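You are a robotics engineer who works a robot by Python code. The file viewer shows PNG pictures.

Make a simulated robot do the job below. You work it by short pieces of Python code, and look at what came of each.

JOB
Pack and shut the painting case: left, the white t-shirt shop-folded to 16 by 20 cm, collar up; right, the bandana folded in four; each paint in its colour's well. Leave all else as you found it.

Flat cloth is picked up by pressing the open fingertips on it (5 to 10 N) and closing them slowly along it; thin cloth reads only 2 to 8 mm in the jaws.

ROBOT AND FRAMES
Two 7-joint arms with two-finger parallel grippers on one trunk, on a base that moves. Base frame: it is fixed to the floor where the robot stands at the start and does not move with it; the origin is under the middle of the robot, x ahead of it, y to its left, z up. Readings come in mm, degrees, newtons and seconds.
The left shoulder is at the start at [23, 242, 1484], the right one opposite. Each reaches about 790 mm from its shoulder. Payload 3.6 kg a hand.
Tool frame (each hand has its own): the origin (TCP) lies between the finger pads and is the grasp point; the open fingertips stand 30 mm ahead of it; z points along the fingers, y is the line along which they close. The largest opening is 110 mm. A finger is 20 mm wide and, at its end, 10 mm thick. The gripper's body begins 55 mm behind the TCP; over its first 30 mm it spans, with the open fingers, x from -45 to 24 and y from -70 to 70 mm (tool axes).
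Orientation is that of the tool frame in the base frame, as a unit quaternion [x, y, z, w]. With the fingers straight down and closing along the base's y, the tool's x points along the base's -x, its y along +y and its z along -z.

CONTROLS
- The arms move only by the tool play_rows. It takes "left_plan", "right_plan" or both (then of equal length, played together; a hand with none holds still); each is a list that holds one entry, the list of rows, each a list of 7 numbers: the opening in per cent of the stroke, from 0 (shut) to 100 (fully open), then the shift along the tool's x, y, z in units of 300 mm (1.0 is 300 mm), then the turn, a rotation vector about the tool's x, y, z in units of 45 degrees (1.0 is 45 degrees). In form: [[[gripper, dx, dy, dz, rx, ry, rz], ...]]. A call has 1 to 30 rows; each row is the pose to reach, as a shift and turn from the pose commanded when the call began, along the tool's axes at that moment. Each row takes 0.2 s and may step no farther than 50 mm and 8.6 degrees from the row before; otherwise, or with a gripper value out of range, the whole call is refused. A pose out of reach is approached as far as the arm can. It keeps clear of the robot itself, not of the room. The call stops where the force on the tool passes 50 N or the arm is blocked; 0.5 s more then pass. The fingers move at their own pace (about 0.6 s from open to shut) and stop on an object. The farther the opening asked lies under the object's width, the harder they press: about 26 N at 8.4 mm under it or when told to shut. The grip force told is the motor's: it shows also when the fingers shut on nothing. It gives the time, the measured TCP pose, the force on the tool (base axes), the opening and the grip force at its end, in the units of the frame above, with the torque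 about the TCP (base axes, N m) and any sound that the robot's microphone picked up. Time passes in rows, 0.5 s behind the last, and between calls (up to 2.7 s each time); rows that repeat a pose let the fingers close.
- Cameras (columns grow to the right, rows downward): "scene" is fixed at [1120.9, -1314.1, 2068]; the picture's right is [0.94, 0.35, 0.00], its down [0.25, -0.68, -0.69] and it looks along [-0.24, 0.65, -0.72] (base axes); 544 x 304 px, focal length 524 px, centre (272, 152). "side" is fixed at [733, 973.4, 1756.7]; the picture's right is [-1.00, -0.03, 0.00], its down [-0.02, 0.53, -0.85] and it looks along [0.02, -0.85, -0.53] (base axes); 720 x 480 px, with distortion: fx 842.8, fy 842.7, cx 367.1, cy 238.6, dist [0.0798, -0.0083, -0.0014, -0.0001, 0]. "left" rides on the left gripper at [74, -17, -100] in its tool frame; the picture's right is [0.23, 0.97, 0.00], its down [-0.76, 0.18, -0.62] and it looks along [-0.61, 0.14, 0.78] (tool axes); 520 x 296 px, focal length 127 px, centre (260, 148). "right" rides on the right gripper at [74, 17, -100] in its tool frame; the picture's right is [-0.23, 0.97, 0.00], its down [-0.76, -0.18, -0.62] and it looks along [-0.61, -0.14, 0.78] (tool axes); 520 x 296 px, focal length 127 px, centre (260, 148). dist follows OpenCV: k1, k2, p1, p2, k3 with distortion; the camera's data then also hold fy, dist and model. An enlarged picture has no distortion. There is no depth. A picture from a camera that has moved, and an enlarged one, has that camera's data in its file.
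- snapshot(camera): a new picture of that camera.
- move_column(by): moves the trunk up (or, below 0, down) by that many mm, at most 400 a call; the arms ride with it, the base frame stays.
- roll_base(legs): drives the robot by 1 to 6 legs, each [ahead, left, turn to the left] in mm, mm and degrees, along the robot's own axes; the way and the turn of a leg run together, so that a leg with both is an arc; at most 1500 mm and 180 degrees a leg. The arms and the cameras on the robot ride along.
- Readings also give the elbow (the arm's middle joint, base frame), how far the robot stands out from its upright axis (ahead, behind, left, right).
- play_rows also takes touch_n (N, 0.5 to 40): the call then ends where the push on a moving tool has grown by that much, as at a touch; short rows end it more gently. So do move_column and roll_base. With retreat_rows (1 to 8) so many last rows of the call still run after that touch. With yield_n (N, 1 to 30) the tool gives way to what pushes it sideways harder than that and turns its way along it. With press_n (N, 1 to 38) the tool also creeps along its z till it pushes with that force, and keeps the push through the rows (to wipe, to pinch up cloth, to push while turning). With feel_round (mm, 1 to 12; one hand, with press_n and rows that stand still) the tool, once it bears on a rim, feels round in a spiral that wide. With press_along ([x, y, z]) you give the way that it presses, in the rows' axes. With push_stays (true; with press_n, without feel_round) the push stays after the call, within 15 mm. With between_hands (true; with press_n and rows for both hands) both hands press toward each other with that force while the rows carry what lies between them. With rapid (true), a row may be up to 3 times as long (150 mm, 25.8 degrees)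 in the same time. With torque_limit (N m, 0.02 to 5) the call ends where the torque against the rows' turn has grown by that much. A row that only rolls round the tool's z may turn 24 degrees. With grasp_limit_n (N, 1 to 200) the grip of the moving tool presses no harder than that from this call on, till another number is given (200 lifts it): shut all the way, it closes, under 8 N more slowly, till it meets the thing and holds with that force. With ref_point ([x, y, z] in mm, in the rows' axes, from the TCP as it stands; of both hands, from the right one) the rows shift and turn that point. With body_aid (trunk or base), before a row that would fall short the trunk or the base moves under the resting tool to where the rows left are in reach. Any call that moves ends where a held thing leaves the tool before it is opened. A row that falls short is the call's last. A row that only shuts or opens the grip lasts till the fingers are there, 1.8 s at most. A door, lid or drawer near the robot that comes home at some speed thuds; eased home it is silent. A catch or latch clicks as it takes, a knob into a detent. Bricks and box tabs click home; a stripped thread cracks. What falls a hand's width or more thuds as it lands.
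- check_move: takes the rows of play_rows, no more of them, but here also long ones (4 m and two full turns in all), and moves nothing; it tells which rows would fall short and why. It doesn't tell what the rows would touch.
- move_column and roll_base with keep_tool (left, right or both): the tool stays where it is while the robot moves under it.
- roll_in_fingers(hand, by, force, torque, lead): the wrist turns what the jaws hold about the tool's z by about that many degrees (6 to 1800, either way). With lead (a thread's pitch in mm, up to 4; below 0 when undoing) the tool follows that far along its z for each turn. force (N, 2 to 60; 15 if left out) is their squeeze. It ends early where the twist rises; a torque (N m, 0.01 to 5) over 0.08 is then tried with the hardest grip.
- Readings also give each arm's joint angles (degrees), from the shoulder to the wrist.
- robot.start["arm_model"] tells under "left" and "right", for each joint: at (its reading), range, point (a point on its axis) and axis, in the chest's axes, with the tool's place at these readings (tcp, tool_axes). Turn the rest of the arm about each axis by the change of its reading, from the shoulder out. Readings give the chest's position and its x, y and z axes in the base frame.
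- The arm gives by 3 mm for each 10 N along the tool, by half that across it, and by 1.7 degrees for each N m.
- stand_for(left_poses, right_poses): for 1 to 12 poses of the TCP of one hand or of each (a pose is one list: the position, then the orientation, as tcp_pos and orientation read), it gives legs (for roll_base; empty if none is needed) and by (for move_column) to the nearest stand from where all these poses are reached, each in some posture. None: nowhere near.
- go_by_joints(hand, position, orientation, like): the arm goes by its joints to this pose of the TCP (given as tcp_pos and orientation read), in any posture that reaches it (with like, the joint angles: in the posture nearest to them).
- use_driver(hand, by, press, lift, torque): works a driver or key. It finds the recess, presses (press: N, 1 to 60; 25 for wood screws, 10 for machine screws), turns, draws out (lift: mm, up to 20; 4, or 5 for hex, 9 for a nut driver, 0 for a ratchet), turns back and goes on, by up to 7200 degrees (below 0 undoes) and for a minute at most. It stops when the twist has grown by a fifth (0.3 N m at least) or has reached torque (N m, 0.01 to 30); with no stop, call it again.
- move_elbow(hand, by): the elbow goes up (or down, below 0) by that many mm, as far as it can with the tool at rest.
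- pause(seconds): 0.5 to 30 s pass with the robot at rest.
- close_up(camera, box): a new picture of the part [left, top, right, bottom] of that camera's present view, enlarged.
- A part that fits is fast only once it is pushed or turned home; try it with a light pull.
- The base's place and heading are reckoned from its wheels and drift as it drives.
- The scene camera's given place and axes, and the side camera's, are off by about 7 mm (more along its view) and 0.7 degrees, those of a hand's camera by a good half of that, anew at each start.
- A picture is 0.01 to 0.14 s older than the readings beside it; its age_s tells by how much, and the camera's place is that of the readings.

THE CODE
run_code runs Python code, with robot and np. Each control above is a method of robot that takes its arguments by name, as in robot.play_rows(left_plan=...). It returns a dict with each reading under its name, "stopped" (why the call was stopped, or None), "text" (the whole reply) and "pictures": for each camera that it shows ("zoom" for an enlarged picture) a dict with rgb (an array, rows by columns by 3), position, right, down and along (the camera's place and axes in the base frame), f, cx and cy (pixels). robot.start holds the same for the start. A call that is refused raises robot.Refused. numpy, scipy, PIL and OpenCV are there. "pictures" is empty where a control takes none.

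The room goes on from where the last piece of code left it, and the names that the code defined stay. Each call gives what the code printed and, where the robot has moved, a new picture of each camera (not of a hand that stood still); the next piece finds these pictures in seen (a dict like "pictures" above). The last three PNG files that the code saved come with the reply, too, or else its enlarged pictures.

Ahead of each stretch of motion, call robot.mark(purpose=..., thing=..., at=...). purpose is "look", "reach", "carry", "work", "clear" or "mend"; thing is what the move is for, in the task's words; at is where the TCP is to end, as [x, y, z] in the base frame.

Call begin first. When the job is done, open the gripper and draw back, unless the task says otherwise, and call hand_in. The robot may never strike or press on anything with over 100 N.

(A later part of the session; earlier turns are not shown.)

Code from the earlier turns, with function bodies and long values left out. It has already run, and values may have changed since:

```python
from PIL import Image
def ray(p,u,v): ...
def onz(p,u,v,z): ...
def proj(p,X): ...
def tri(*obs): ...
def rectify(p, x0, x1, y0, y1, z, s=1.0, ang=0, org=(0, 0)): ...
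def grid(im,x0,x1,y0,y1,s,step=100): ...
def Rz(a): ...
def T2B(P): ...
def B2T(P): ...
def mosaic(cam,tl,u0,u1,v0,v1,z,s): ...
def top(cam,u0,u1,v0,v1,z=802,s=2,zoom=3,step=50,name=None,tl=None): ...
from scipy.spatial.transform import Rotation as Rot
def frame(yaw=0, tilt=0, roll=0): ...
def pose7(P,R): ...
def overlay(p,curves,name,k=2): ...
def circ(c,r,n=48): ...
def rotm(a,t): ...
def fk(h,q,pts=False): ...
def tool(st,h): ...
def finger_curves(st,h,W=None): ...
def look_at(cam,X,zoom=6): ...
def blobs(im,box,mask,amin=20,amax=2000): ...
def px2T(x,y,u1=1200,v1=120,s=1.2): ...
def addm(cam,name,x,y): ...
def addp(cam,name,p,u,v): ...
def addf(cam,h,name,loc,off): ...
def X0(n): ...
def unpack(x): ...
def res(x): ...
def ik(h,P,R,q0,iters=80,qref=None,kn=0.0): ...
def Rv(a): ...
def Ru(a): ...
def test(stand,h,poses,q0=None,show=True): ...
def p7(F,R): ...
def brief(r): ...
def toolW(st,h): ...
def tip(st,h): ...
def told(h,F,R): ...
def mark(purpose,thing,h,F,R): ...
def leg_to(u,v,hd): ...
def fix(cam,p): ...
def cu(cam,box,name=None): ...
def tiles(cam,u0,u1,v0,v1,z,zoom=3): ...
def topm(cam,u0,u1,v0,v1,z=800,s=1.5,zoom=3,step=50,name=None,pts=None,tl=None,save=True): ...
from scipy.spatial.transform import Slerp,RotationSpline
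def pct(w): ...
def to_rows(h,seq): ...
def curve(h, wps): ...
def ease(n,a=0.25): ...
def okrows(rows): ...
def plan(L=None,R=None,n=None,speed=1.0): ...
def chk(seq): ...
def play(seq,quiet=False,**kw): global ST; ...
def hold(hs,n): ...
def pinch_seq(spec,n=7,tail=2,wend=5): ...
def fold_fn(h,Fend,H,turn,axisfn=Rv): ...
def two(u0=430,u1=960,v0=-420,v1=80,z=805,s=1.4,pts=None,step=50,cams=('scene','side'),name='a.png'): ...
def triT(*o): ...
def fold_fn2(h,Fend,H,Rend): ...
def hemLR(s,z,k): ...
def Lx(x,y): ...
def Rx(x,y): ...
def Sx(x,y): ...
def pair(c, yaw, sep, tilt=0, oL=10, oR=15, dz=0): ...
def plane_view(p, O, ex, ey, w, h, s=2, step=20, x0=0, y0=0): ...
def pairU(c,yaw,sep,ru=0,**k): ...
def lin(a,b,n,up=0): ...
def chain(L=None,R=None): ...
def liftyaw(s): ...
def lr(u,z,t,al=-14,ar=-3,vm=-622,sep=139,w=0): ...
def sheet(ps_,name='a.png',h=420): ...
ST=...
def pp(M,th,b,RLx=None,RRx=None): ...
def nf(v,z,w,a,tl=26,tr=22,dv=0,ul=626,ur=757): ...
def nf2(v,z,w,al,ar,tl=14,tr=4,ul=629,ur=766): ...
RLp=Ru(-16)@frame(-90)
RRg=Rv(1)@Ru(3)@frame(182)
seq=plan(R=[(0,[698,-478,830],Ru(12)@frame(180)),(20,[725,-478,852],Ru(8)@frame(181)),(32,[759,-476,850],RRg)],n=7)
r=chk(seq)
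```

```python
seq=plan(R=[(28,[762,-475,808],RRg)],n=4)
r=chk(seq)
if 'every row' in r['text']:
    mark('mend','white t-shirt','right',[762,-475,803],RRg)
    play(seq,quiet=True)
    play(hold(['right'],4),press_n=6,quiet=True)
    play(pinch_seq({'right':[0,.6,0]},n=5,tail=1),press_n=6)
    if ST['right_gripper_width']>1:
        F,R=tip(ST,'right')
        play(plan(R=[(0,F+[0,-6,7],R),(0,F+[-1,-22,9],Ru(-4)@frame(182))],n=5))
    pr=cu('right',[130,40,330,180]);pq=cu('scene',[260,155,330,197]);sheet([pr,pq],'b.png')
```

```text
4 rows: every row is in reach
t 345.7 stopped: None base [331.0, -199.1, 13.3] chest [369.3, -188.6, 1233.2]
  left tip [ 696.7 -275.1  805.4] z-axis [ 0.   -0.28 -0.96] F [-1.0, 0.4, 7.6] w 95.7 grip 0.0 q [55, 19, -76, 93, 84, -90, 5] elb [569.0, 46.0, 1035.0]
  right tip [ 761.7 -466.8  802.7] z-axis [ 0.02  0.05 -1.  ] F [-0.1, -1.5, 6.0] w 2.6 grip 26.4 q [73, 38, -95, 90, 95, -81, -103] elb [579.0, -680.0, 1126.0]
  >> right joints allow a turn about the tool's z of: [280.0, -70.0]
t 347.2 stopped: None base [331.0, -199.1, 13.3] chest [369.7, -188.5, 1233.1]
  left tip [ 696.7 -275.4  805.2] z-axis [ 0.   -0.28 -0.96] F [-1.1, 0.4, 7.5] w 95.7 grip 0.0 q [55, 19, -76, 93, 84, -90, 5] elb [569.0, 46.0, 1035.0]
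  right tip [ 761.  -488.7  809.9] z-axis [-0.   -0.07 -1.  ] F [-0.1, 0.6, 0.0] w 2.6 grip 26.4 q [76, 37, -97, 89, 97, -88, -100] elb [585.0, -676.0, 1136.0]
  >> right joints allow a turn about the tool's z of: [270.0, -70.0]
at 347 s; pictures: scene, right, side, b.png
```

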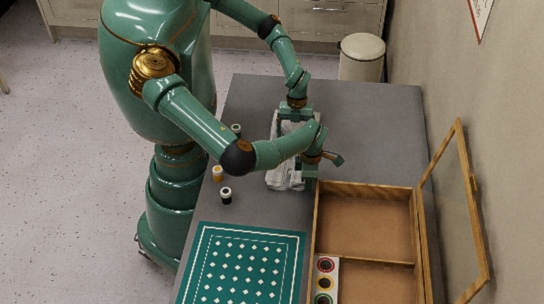

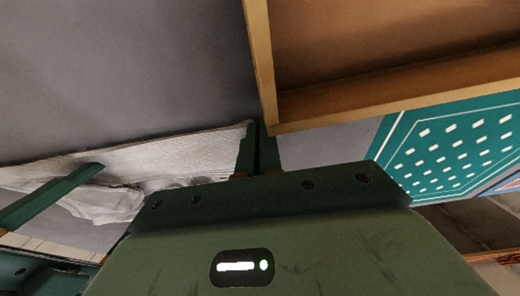

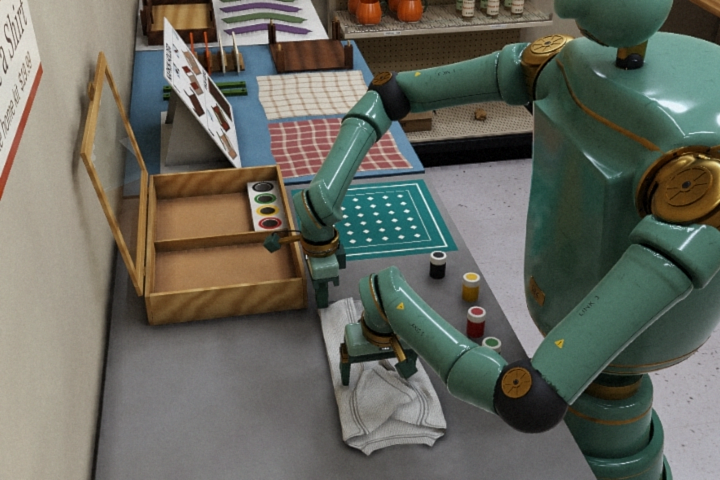

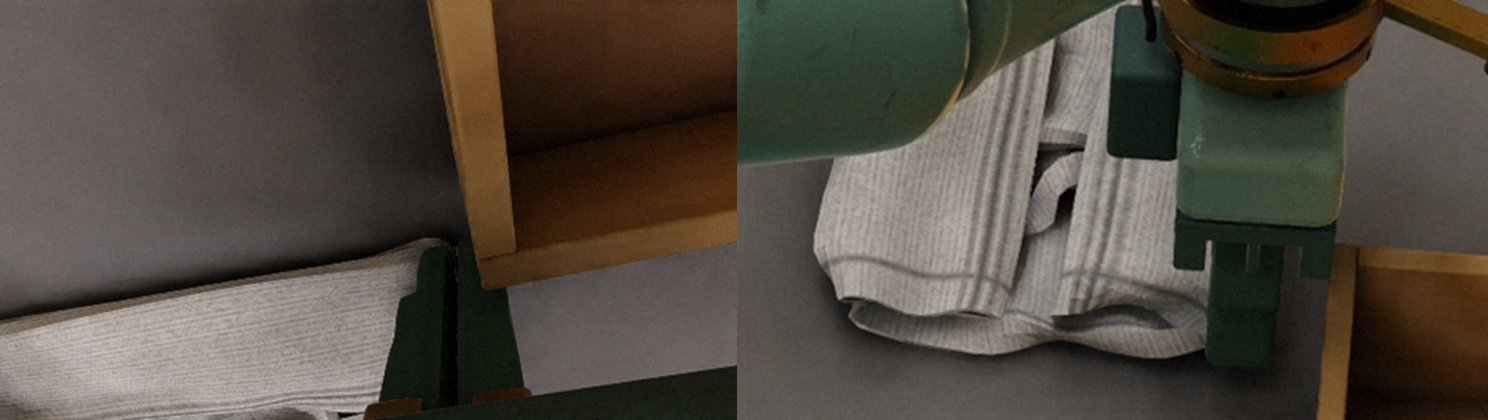

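```python
RLh=Rv(15)@Ru(-5)@frame(-15)
seq=plan(L=[(96,[697,-273,835],Ru(-16)@frame(-90)),(80,[685,-300,872],Rv(4)@Ru(-14)@frame(-80)),(44,[648,-400,876],Rv(13)@Ru(-9)@frame(-38)),(34,[641,-466,850],RLh)],R=[(0,[762,-484,812],Ru(0)@frame(182))])
r=chk(seq)
if 'every row' in r['text']:
    mark('reach','white t-shirt','left',[641,-466,850],RLh)
    play(seq)
    pl=cu('left',[200,70,340,170]);pq=cu('side',[305,280,435,370]);sheet([pl,pq],'b.png')
    a=topm('left',600,720,-510,-380,810,4,zoom=4,step=20,save=False)[2];Image.fromarray(a).save('a.png')
    two(u0=560,u1=880,v0=-510,v1=-60,z=808,s=1.5,step=20,name='c.png')
```

```text
12 rows: every row is in reach
t 352.7 stopped: None base [331.0, -199.1, 13.3] chest [370.4, -188.9, 1233.0]
  left tip [ 641.7 -465.7  847.9] z-axis [ 0.25 -0.08 -0.96] F [-0.1, 0.3, 0.9] w 33.7 grip 0.0 q [59, -20, -87, 74, 72, -108, 110] elb [563.0, -159.0, 1060.0]
  right tip [ 761.6 -484.7  811.2] z-axis [-0.   -0.01 -1.  ] F [0.3, -0.6, 0.2] w 2.6 grip 25.9 q [75, 39, -95, 90, 98, -85, -102] elb [579.0, -683.0, 1134.0]
  >> left joints allow a turn about the tool's z of: [280.0, -50.0] | right joints allow a turn about the tool's z of: [280.0, -70.0]
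at 353 s; pictures: scene, right, left, side, b.png, a.png, c.png
```

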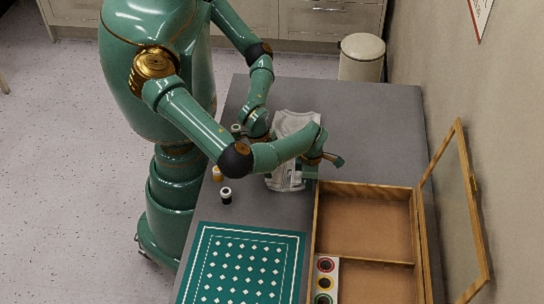

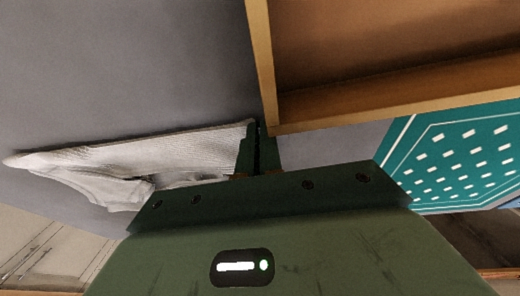

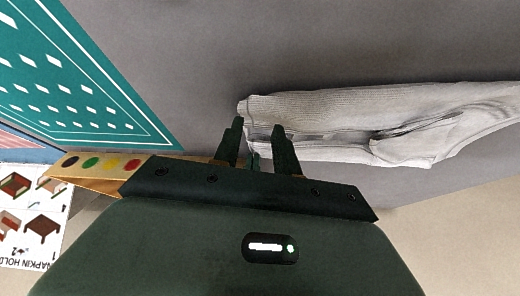

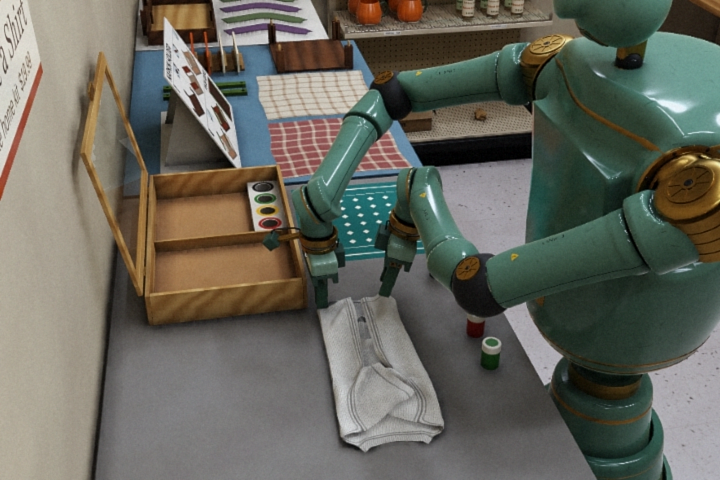

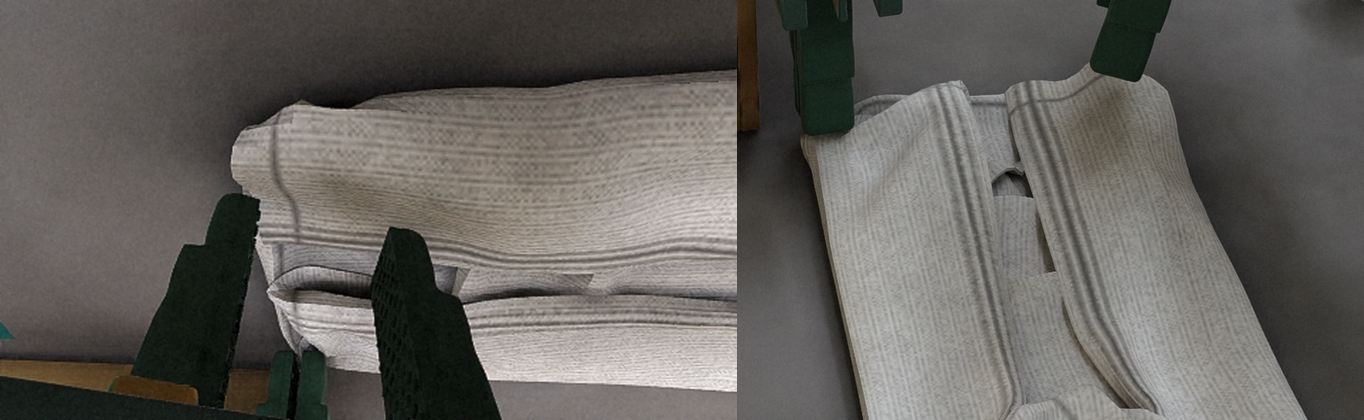

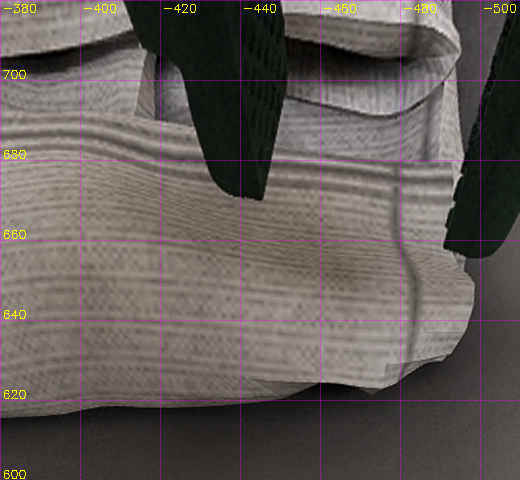

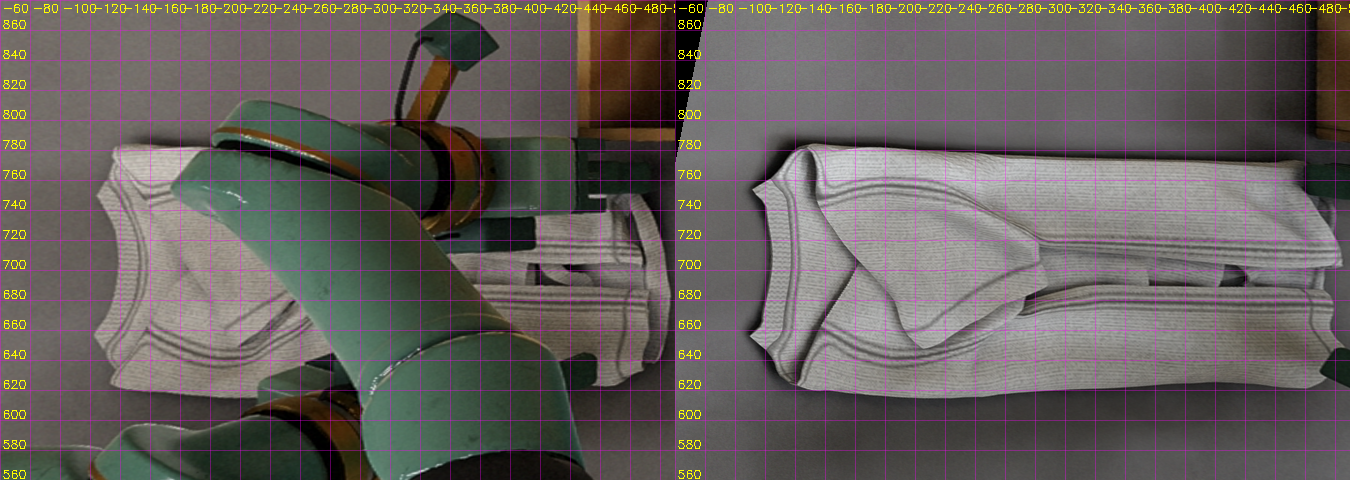

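```python
RLg=Rv(16)@Ru(-6)@frame(-27)
seq=plan(L=[(38,[635,-479,832],RLg),(38,[635,-480,809],RLg)],n=5)
r=chk(seq)
if 'every row' in r['text']:
    mark('reach','white t-shirt','left',[635,-480,804],RLg)
    play(seq,quiet=True)
    play(hold(['left'],4),press_n=6,quiet=True)
    mark('work','white t-shirt','left',[642,-466,804],RLg)
    play(pinch_seq({'left':[.45,.89,0]},n=6,tail=1),press_n=6)
    pl=cu('left',[200,70,340,170]);pq=cu('side',[305,280,435,370]);sheet([pl,pq],'b.png')
```

```text
5 rows: every row is in reach
t 356.9 stopped: None base [331.0, -199.1, 13.3] chest [370.0, -189.0, 1233.0]
  left tip [ 642.7 -468.1  805.5] z-axis [ 0.27 -0.11 -0.96] F [-0.8, -1.1, 6.6] w 3.7 grip 26.3 q [56, -20, -92, 69, 65, -98, 94] elb [554.0, -159.0, 1049.0]
  right tip [ 761.4 -484.7  811.3] z-axis [-0.   -0.01 -1.  ] F [0.2, -0.5, 0.2] w 2.6 grip 26.0 q [75, 39, -96, 90, 98, -85, -102] elb [579.0, -683.0, 1134.0]
  >> left joints allow a turn about the tool's z of: [270.0, -50.0]
at 357 s; pictures: scene, left, side, b.png
```

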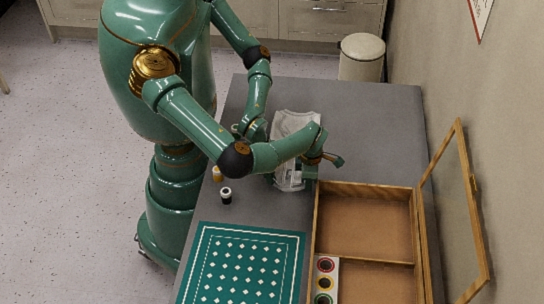

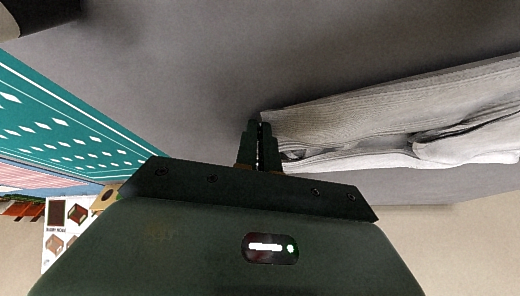

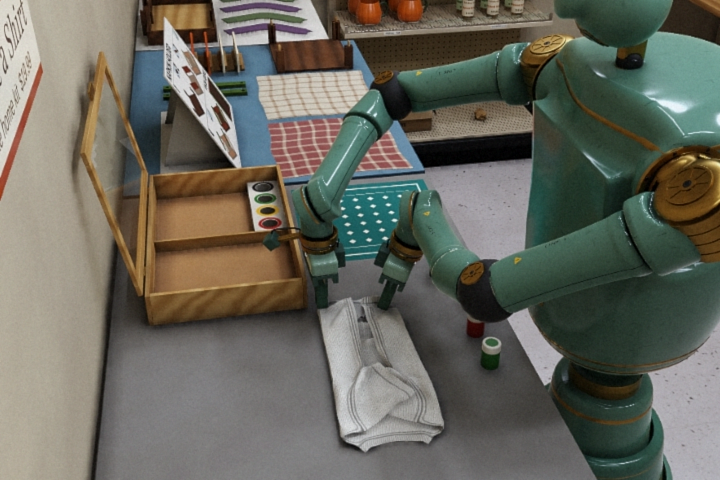

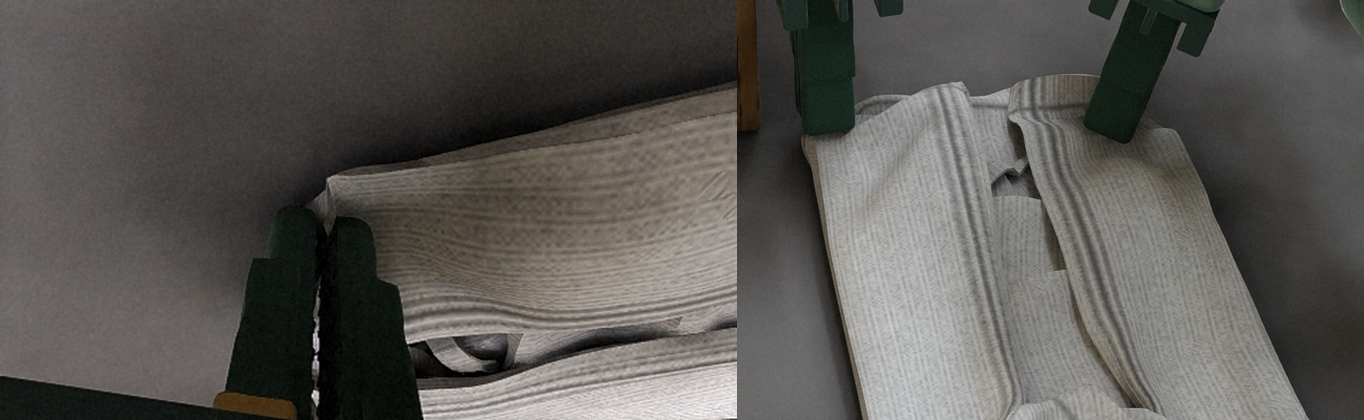

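```python
RLe=Rv(25)@Ru(-14)@frame(10);RRe=Rv(18)@Ru(-13)@frame(179)
fl=fold_fn2('left',[643,-178,840],104,RLe);fr=fold_fn2('right',[765,-168,840],108,RRe)
ss=ease(16,.15);seq={'left':[fl(s) for s in ss],'right':[fr(s) for s in ss]}
print([okrows(to_rows(h,q)) for h,q in seq.items()])
r=chk(seq)
if 'every row' in r['text']:
    mark('work','white t-shirt','right',[765,-168,840],RRe)
    play(seq)
    two(u0=560,u1=840,v0=-400,v1=-40,z=812,s=1.9,step=20)
    ps=cu('side',[310,345,480,470]);pq=cu('scene',[250,85,340,160]);sheet([ps,pq],'b.png')
```

```text
[np.True_, np.True_]
16 rows: every row is in reach
t 360.6 stopped: None base [331.0, -199.1, 13.3] chest [370.4, -188.6, 1233.0]
  left tip [ 644.2 -175.8  837.8] z-axis [ 0.41 -0.24 -0.88] F [-0.5, 0.1, 1.4] w 3.5 grip 26.3 q [43, 42, -78, 130, 49, -92, 118] elb [490.0, 160.0, 1032.0]
  right tip [ 765.8 -168.5  842.4] z-axis [ 0.3  -0.22 -0.93] F [0.3, -0.7, 0.2] w 2.6 grip 26.4 q [79, -21, -106, 52, 93, -98, -66] elb [603.0, -373.0, 1140.0]
  >> left joints allow a turn about the tool's z of: [180.0, -110.0] | right joints allow a turn about the tool's z of: [240.0, -100.0]
at 361 s; pictures: scene, right, left, side, a.png, b.png
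```

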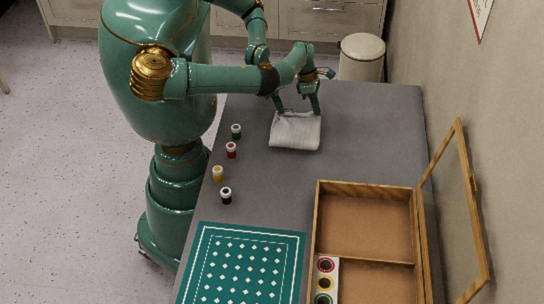

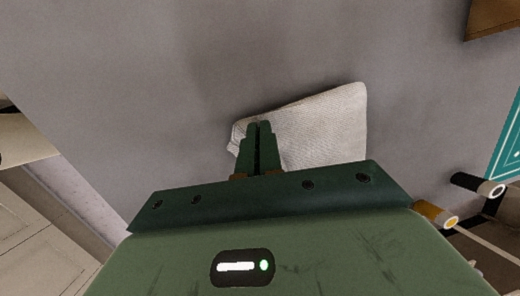

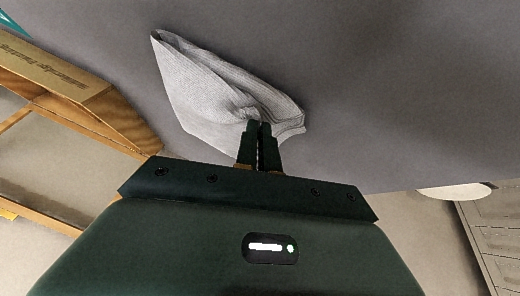

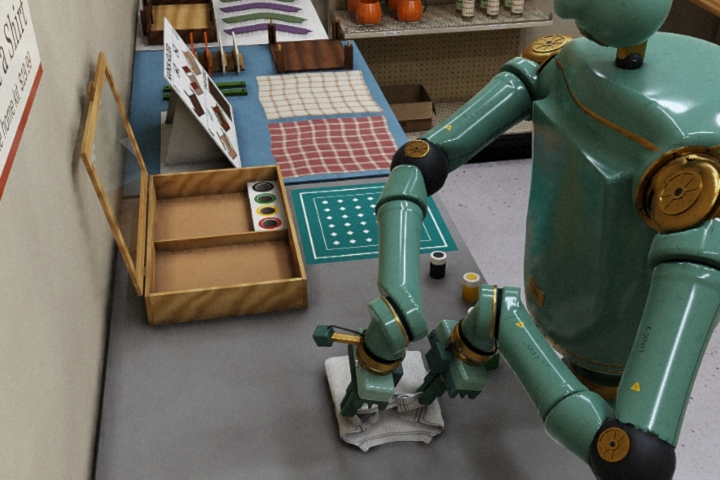

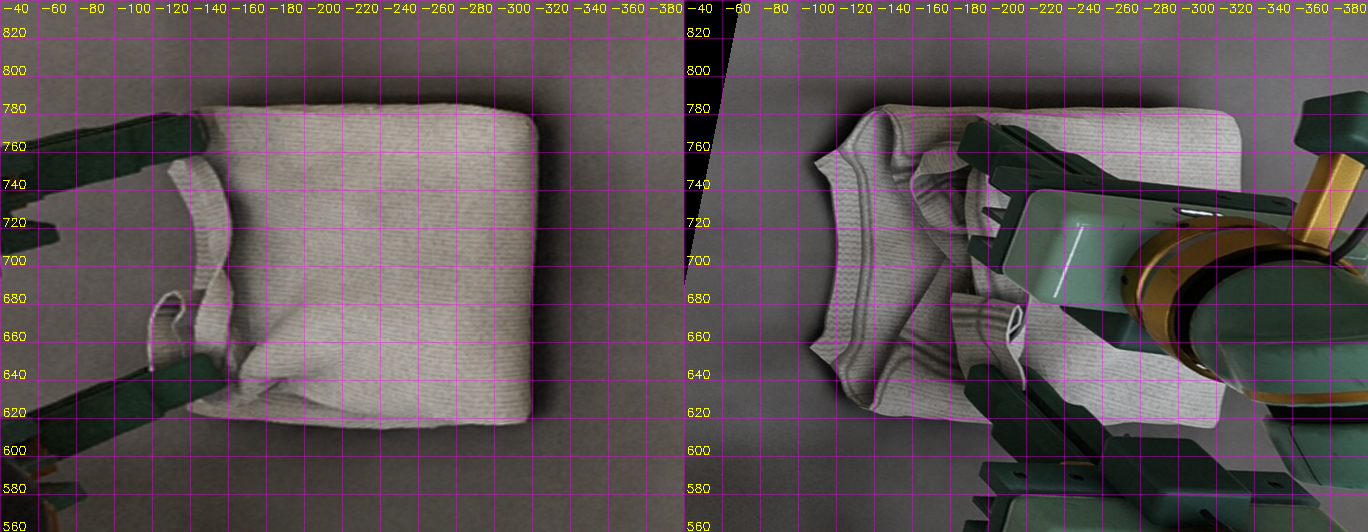

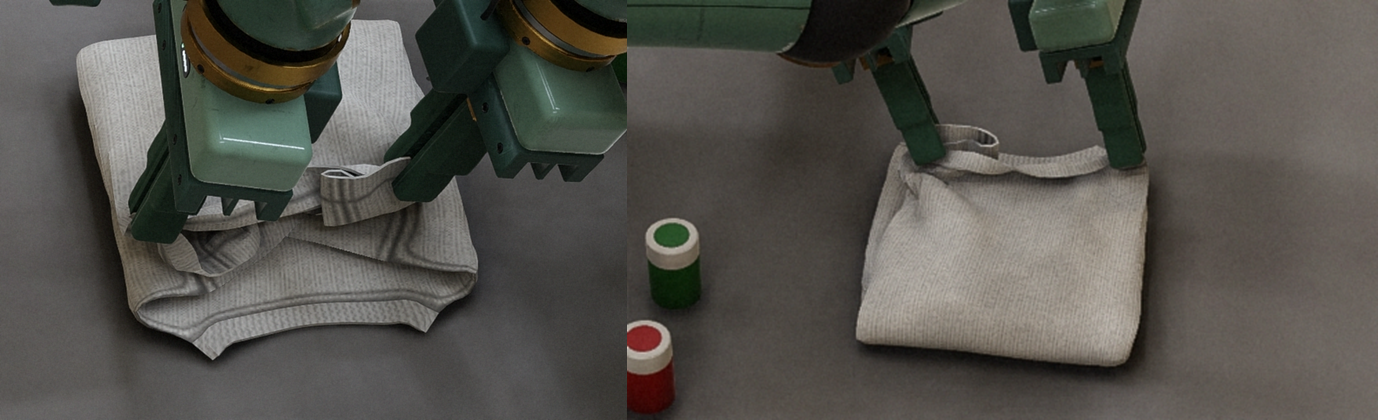

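```python
def nf3(vl,vr,z,w,al,ar,tl=26,tr=20,ul=641,ur=766,yl=6):
    return (w,np.array([ul,vl,z],float),Rv(tl)@Ru(al)@frame(yl)),(w,np.array([ur,vr,z],float),Rv(tr)@Ru(ar)@frame(180))
rows=[nf3(-171,-164,835,0,-13,-12,yl=8),nf3(-166,-160,828,0,-12,-11),nf3(-165,-159,824,0,-11,-10),nf3(-159,-153,824,14,-10,-9),nf3(-149,-143,825,28,-8,-7),nf3(-137,-131,828,32,-6,-4),nf3(-128,-124,835,34,-4,-2),nf3(-128,-126,850,40,-4,-3,25,19),nf3(-134,-134,858,44,-5,-5,25,19)]
seq={'left':[r_[0] for r_ in rows],'right':[r_[1] for r_ in rows]}
r=chk(seq)
if 'every row' in r['text']:
    mark('work','white t-shirt','right',rows[-1][1][1],rows[-1][1][2])
    play(seq)
    two(u0=560,u1=840,v0=-400,v1=-40,z=815,s=1.9,step=20)
    a=topm('right',590,810,-240,-80,812,3,zoom=3,step=20,save=False)[2]
    b=topm('left',590,810,-240,-80,812,3,zoom=3,step=20,save=False)[2]
    Image.fromarray(np.hstack([b,a])).save('b.png')
    ps=cu('side',[320,375,465,465]);pq=cu('scene',[255,92,335,157]);sheet([ps,pq],'c.png')
```

```text
9 rows: every row is in reach
t 362.8 stopped: None base [331.0, -199.1, 13.3] chest [370.5, -188.6, 1232.8]
  left tip [ 641.4 -134.4  858.2] z-axis [ 0.42 -0.09 -0.9 ] F [-0.5, 0.5, 1.2] w 44.0 grip 0.2 q [45, 44, -78, 135, 58, -108, 123] elb [494.0, 169.0, 1044.0]
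  right tip [ 765.8 -133.7  857.8] z-axis [ 0.33 -0.09 -0.94] F [0.4, -0.1, -0.1] w 43.6 grip 0.1 q [81, -20, -105, 55, 90, -91, -68] elb [607.0, -374.0, 1149.0]
  >> left joints allow a turn about the tool's z of: [180.0, -110.0] | right joints allow a turn about the tool's z of: [240.0, -100.0]
at 363 s; pictures: scene, right, left, side, a.png, b.png, c.png
```

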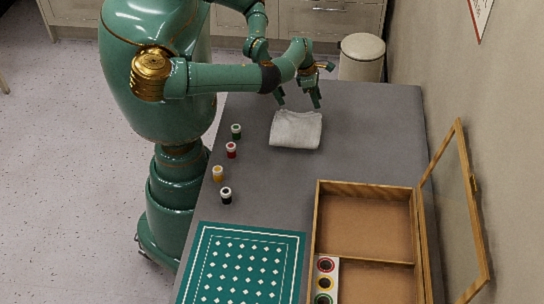

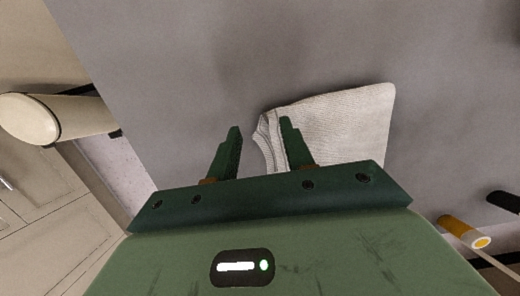

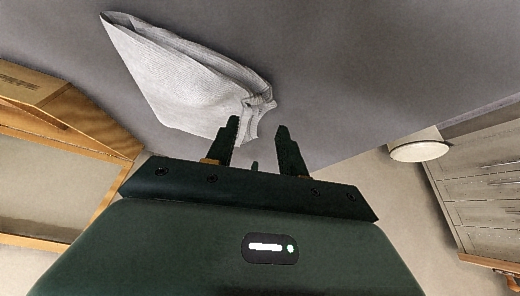

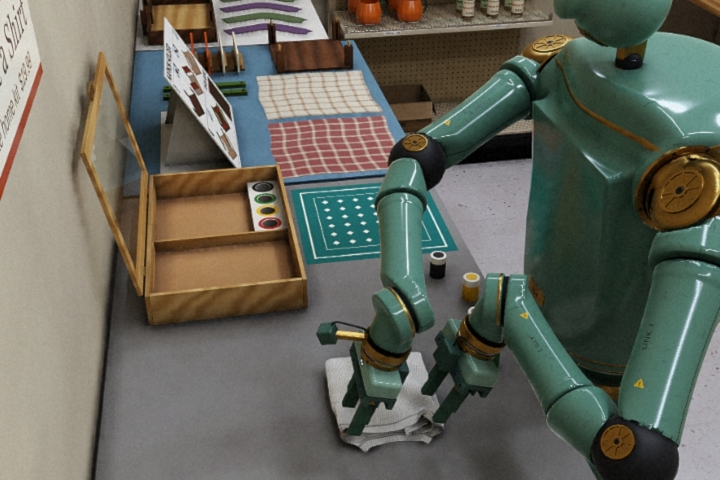

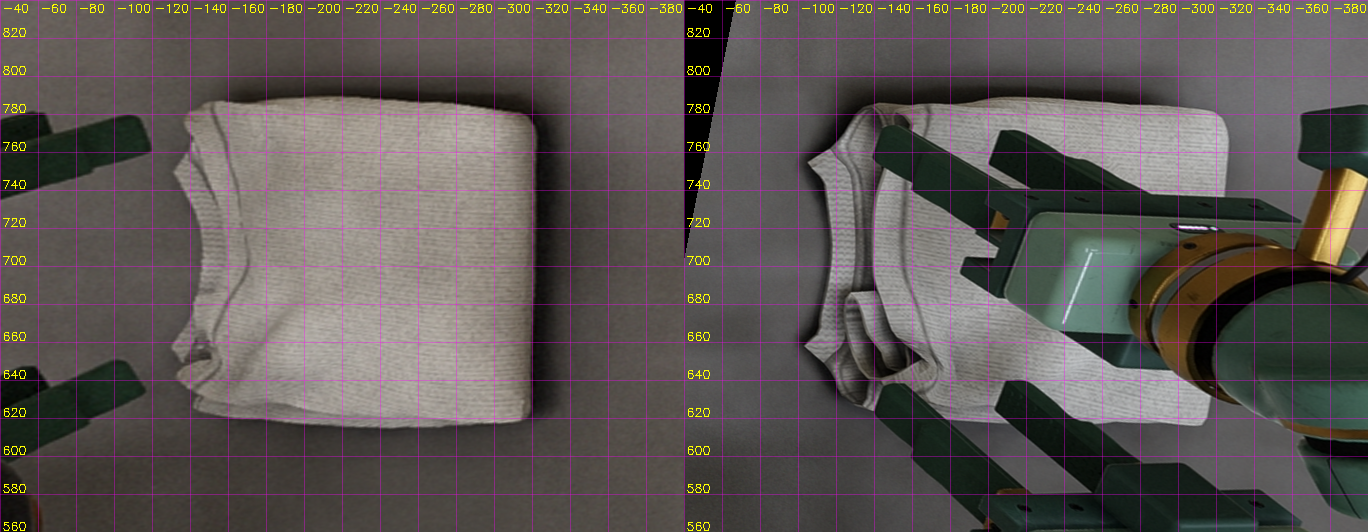

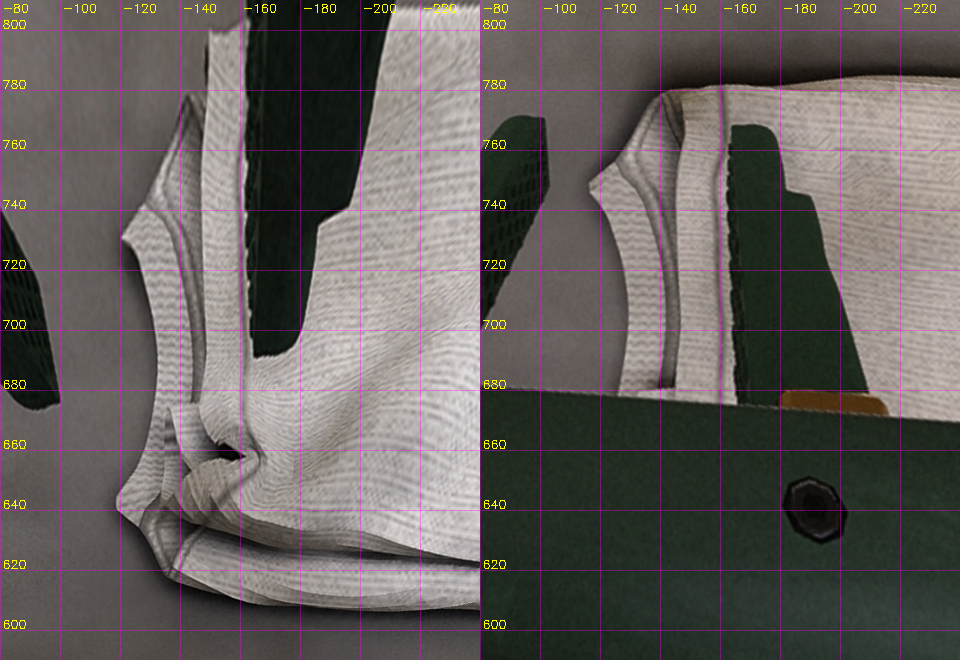

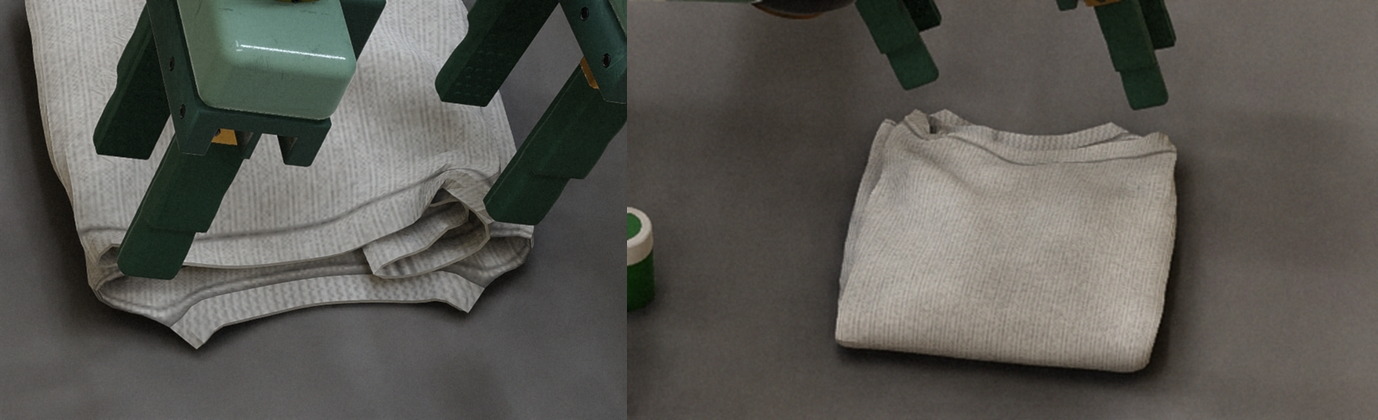

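```python
RLg=Rv(24)@Ru(-8)@frame(7);RRg=Rv(19)@Ru(-11)@frame(180)
seq=plan(L=[(46,[638,-143,840],RLg),(46,[638,-144,813],RLg)],R=[(40,[768,-149,842],RRg),(40,[768,-152,814],RRg)],n=5)
r=chk(seq)
if 'every row' in r['text']:
    mark('reach','white t-shirt','right',[768,-152,809],RRg)
    play(seq,quiet=True)
    play(hold(['left','right'],6),press_n=8)
    pr=cu('right',[200,85,330,175]);pl=cu('left',[195,85,325,175]);sheet([pl,pr],'a.png')
```

```text
5 rows: right hand would fall short: row 5 (row 5: joint 2 at its end (1 is at the shoulder); short by 4.0 mm and 0.0 degrees; another posture of the arm reaches the last pose; with body_aid the robot looks for a place from which the rows are in reach)
at 363 s; pictures: scene, side
```

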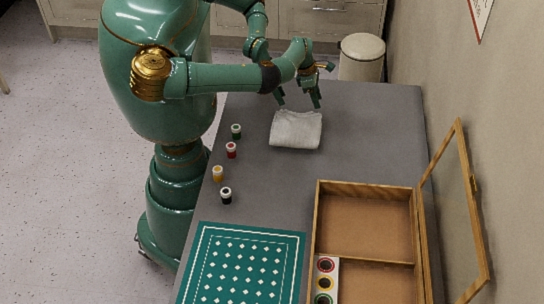

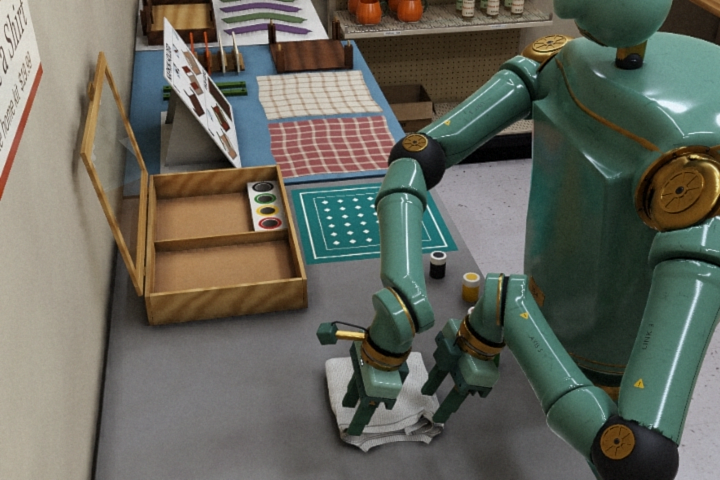

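```python
RLg=Rv(27)@Ru(-7.5)@frame(7);RRg=Rv(23)@Ru(-9)@frame(182)
seq=plan(L=[(46,[638,-143,840],RLg),(46,[638,-144,813],RLg)],R=[(40,[768,-149,842],RRg),(40,[768,-152,814],RRg)],n=5)
r=chk(seq);r2=chain(R=[(40,[768,-152,814],RRg),(40,[771,-153,805],RRg)])
if 'every row' in r['text'] and 'every row' in r2['text']:
    mark('reach','white t-shirt','right',[768,-152,809],RRg)
    play(seq,quiet=True)
    play(hold(['left','right'],6),press_n=8)
    pr=cu('right',[200,85,330,175]);pl=cu('left',[195,85,325,175]);sheet([pl,pr],'a.png')
```

```text
5 rows: every row is in reach
2 rows: every row is in reach
t 365.9 stopped: None base [331.0, -199.1, 13.4] chest [369.6, -188.6, 1233.1]
  left tip [ 639.4 -145.   808.3] z-axis [ 0.45 -0.13 -0.88] F [-0.7, 0.8, 5.0] w 46.9 grip 0.0 q [40, 43, -81, 128, 42, -94, 117] elb [475.0, 165.0, 1026.0]
  right tip [ 770.  -152.4  809.9] z-axis [ 0.38 -0.15 -0.91] F [-0.8, -0.8, 7.2] w 40.3 grip 0.1 q [75, -22, -110, 49, 83, -88, -69] elb [593.0, -366.0, 1121.0]
  >> left joints allow a turn about the tool's z of: [170.0, -120.0] | right joints allow a turn about the tool's z of: [250.0, -100.0]
at 366 s; pictures: scene, right, left, side, a.png
```

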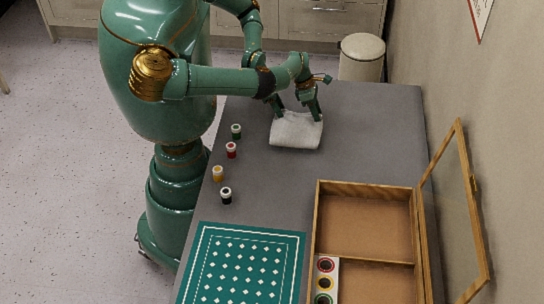

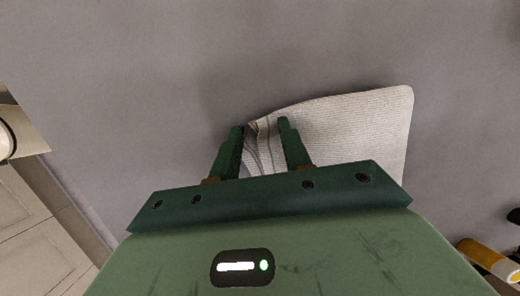

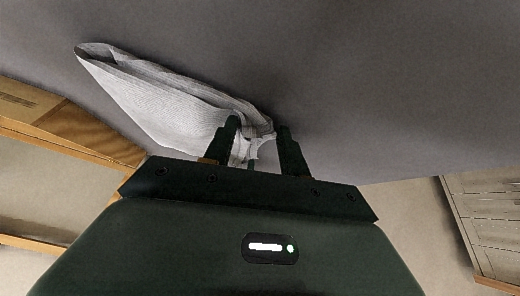

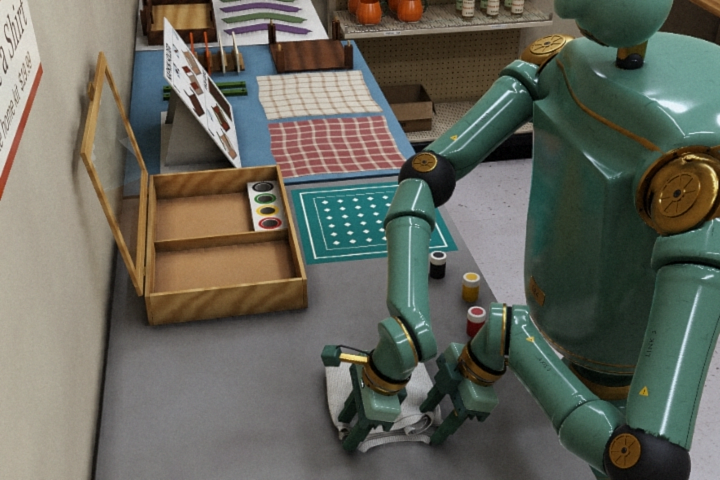

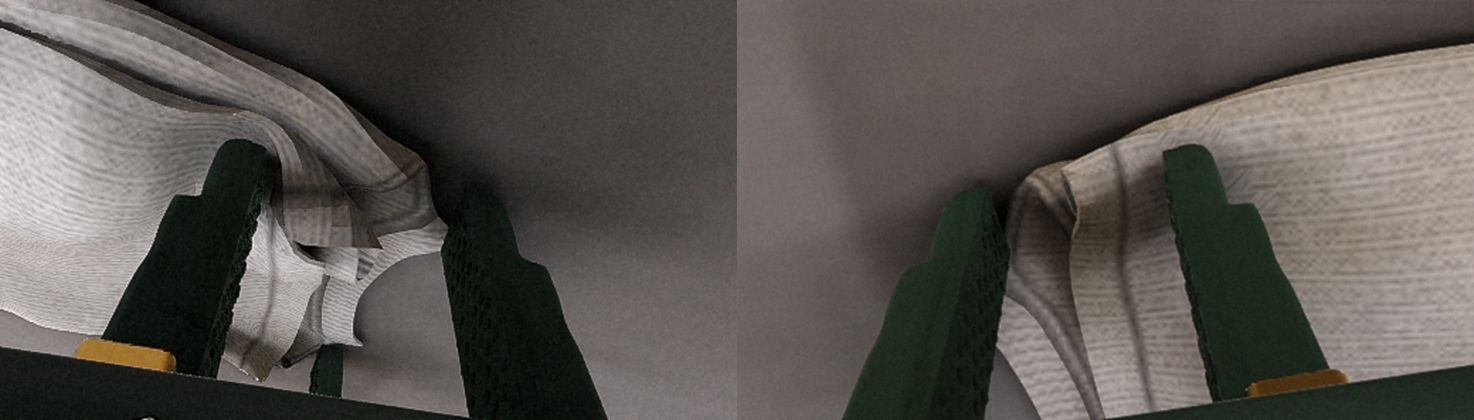

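```python
ps_=pinch_seq({'left':[.12,-.99,0],'right':[0.03,-1,0]},n=8,tail=2,wend=8)
mark('work','white t-shirt','right',[770,-168,809],RRg)
play(ps_,press_n=8)
if min(ST['left_gripper_width'],ST['right_gripper_width'])>3:
    FL,RL=tip(ST,'left');FR,RR=tip(ST,'right')
    seq=plan(L=[(0,FL+[-3,-12,70],RL)],R=[(0,FR+[-1,-10,68],RR)],n=6)
    r=chk(seq)
    if 'every row' in r['text']:
        mark('carry','white t-shirt','right',FR+[-1,-10,68],RR)
        play(seq)
pr=cu('right',[180,60,420,200]);pl=cu('left',[100,20,340,190]);ps=cu('side',[315,335,470,450]);sheet([pl,pr],'a.png');sheet([ps],'b.png',500)
```

```text
t 372.9 stopped: None base [331.0, -199.1, 13.3] chest [369.4, -188.3, 1233.1]
  left tip [ 643.5 -164.2  807.4] z-axis [ 0.45 -0.14 -0.88] F [-0.6, 1.4, 8.2] w 8.1 grip 9.9 q [39, 39, -80, 126, 42, -96, 118] elb [482.0, 148.0, 1016.0]
  right tip [ 770.9 -167.5  809.8] z-axis [ 0.39 -0.16 -0.91] F [-0.8, 1.3, 8.6] w 8.8 grip 11.7 q [76, -19, -110, 54, 82, -89, -67] elb [601.0, -382.0, 1123.0]
  >> left joints allow a turn about the tool's z of: [170.0, -120.0] | right joints allow a turn about the tool's z of: [240.0, -100.0]
6 rows: every row is in reach
t 374.5 stopped: None base [331.0, -199.1, 13.3] chest [370.3, -188.3, 1232.6]
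  left tip [ 641.5 -177.1  874.6] z-axis [ 0.45 -0.13 -0.88] F [-0.1, 0.5, 1.5] w 7.7 grip 8.4 q [44, 36, -76, 135, 58, -115, 126] elb [504.0, 135.0, 1022.0]
  right tip [ 771.6 -179.6  874.3] z-axis [ 0.39 -0.16 -0.91] F [0.0, -0.6, -0.3] w 6.8 grip 6.5 q [84, -13, -106, 68, 90, -98, -60] elb [626.0, -410.0, 1161.0]
  >> left joints allow a turn about the tool's z of: [170.0, -100.0] | right joints allow a turn about the tool's z of: [230.0, -110.0]
at 375 s; pictures: scene, right, left, side, a.png, b.png
```

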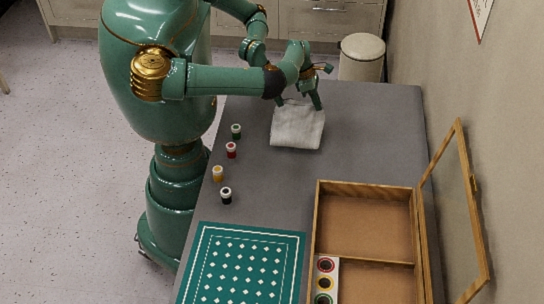

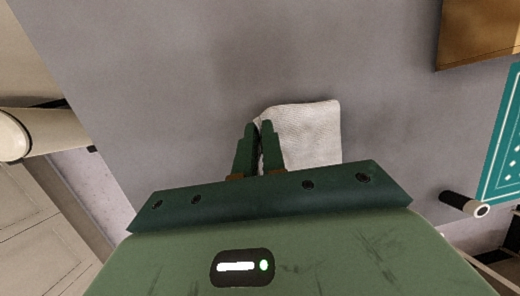

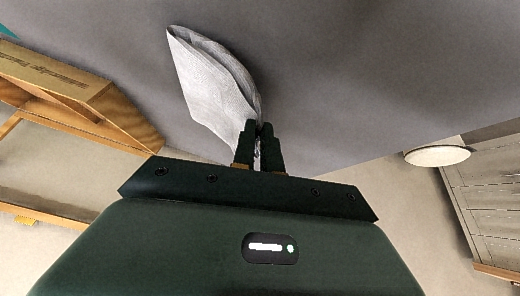

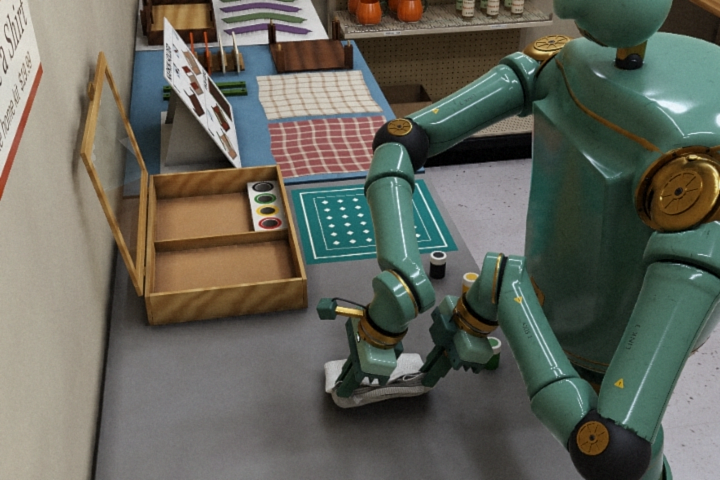

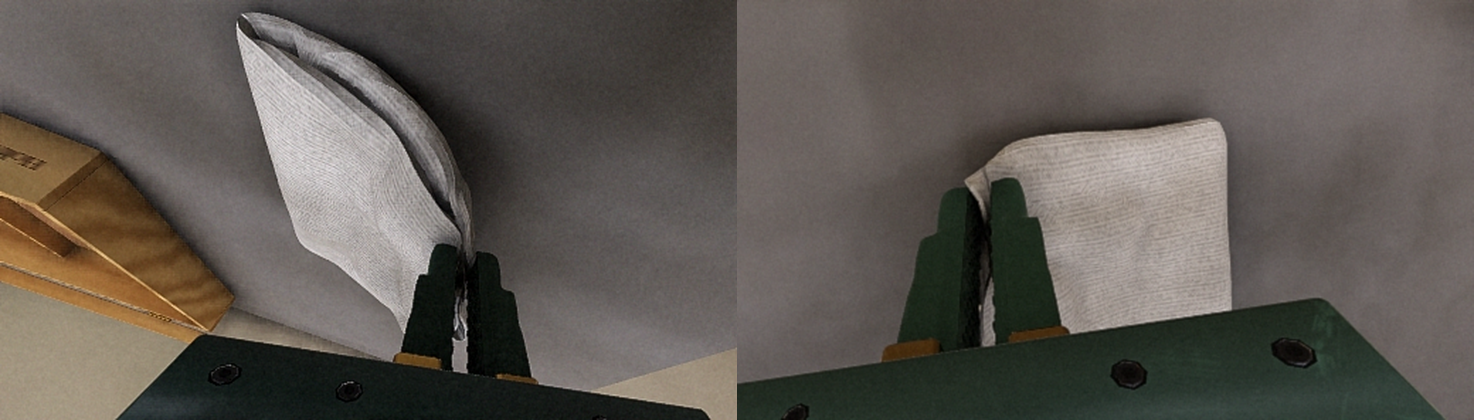

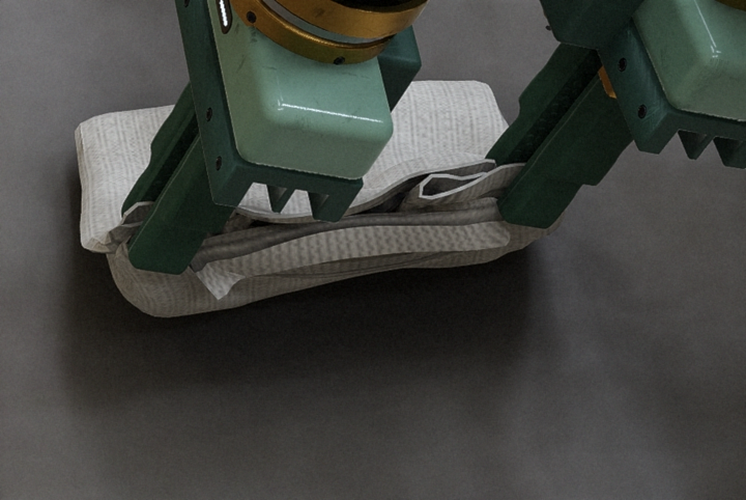

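```python
FL,RL=tip(ST,'left');FR,RR=tip(ST,'right')
M0=(FL+FR)/2;d0=FR-FL;sep=131;th0=np.degrees(np.arctan2(d0[1],d0[0]));print(M0,np.linalg.norm(d0[:2]),th0)
RLf=Rv(36)@Ru(-21)@frame(-90);RRf=Rv(36)@Ru(-14)@frame(90)
def liftyaw(s):
    a=np.clip(s/.55,0,1);a=1-(1-a)**1.6
    b=np.clip((s-.2)/.8,0,1);b=b*b*(3-2*b)*.4+b*.6
    M=np.array([M0[0]+(800-M0[0])*b,M0[1]+(-280-M0[1])*min(1,s/.5)-33*b,M0[2]+(1015-M0[2])*a+45*b])
    th=np.radians(th0+(-90-th0)*b);d=np.array([np.cos(th),np.sin(th),0])*sep/2
    return (0,M-d,Slerp([0,1],Rot.from_matrix([RL,RLf]))(b).as_matrix()),(0,M+d,Slerp([0,1],Rot.from_matrix([RR,RRf]))(b).as_matrix())
for n in range(18,31):
    q=[liftyaw(min(1,s)) for s in ease(n,.12)];seq={'left':[x[0] for x in q],'right':[x[1] for x in q]}
    if all(okrows(to_rows(h,q_)) for h,q_ in seq.items()): break
r=chk(seq)
if 'every row' in r['text']:
    mark('carry','white t-shirt','right',seq['right'][-1][1],RRf)
    play(seq,quiet=True)
    leg=leg_to(283,-578,0);print(leg)
    robot.mark(purpose='carry',thing='white t-shirt',at=[float(x) for x in T2B([783,-680,1083]).round()])
    ST=robot.roll_base(legs=[leg]);brief(ST)
    a=topm('left',760,1100,-760,-470,867,1.8,zoom=2,step=20,save=False)[2]
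    b=topm('right',760,1100,-760,-470,838,1.8,zoom=2,step=20,save=False)[2]
    Image.fromarray(np.hstack([a,b])).save('b.png')
    ps=cu('side',[220,90,400,280]);pq=cu('scene',[270,110,380,240]);sheet([ps,pq],'c.png')
```

```text
[ 706.52596231 -178.32307452  874.44774418] 130.1257298518496 -1.1082619295408846
20 rows: every row is in reach
[5.180695784935387, -310.59362342081914, 0.0]
t 381.6 stopped: None base [411.7, -497.9, 14.1] chest [446.0, -488.3, 1232.8]
  left tip [ 804.6 -553.8 1059.7] z-axis [ 0.55 -0.36 -0.75] F [-0.5, 0.0, 2.1] w 7.0 grip 7.4 q [64, 22, -53, 116, 77, -110, 8] elb [599.0, -238.0, 1086.0]
  right tip [ 805.2 -685.  1059.1] z-axis [ 0.57 -0.24 -0.78] F [0.1, 0.3, -0.3] w 6.4 grip 5.0 q [115, 20, -110, 112, 100, -106, 41] elb [633.0, -902.0, 1318.0]
at 382 s; pictures: scene, right, left, side, b.png, c.png
```

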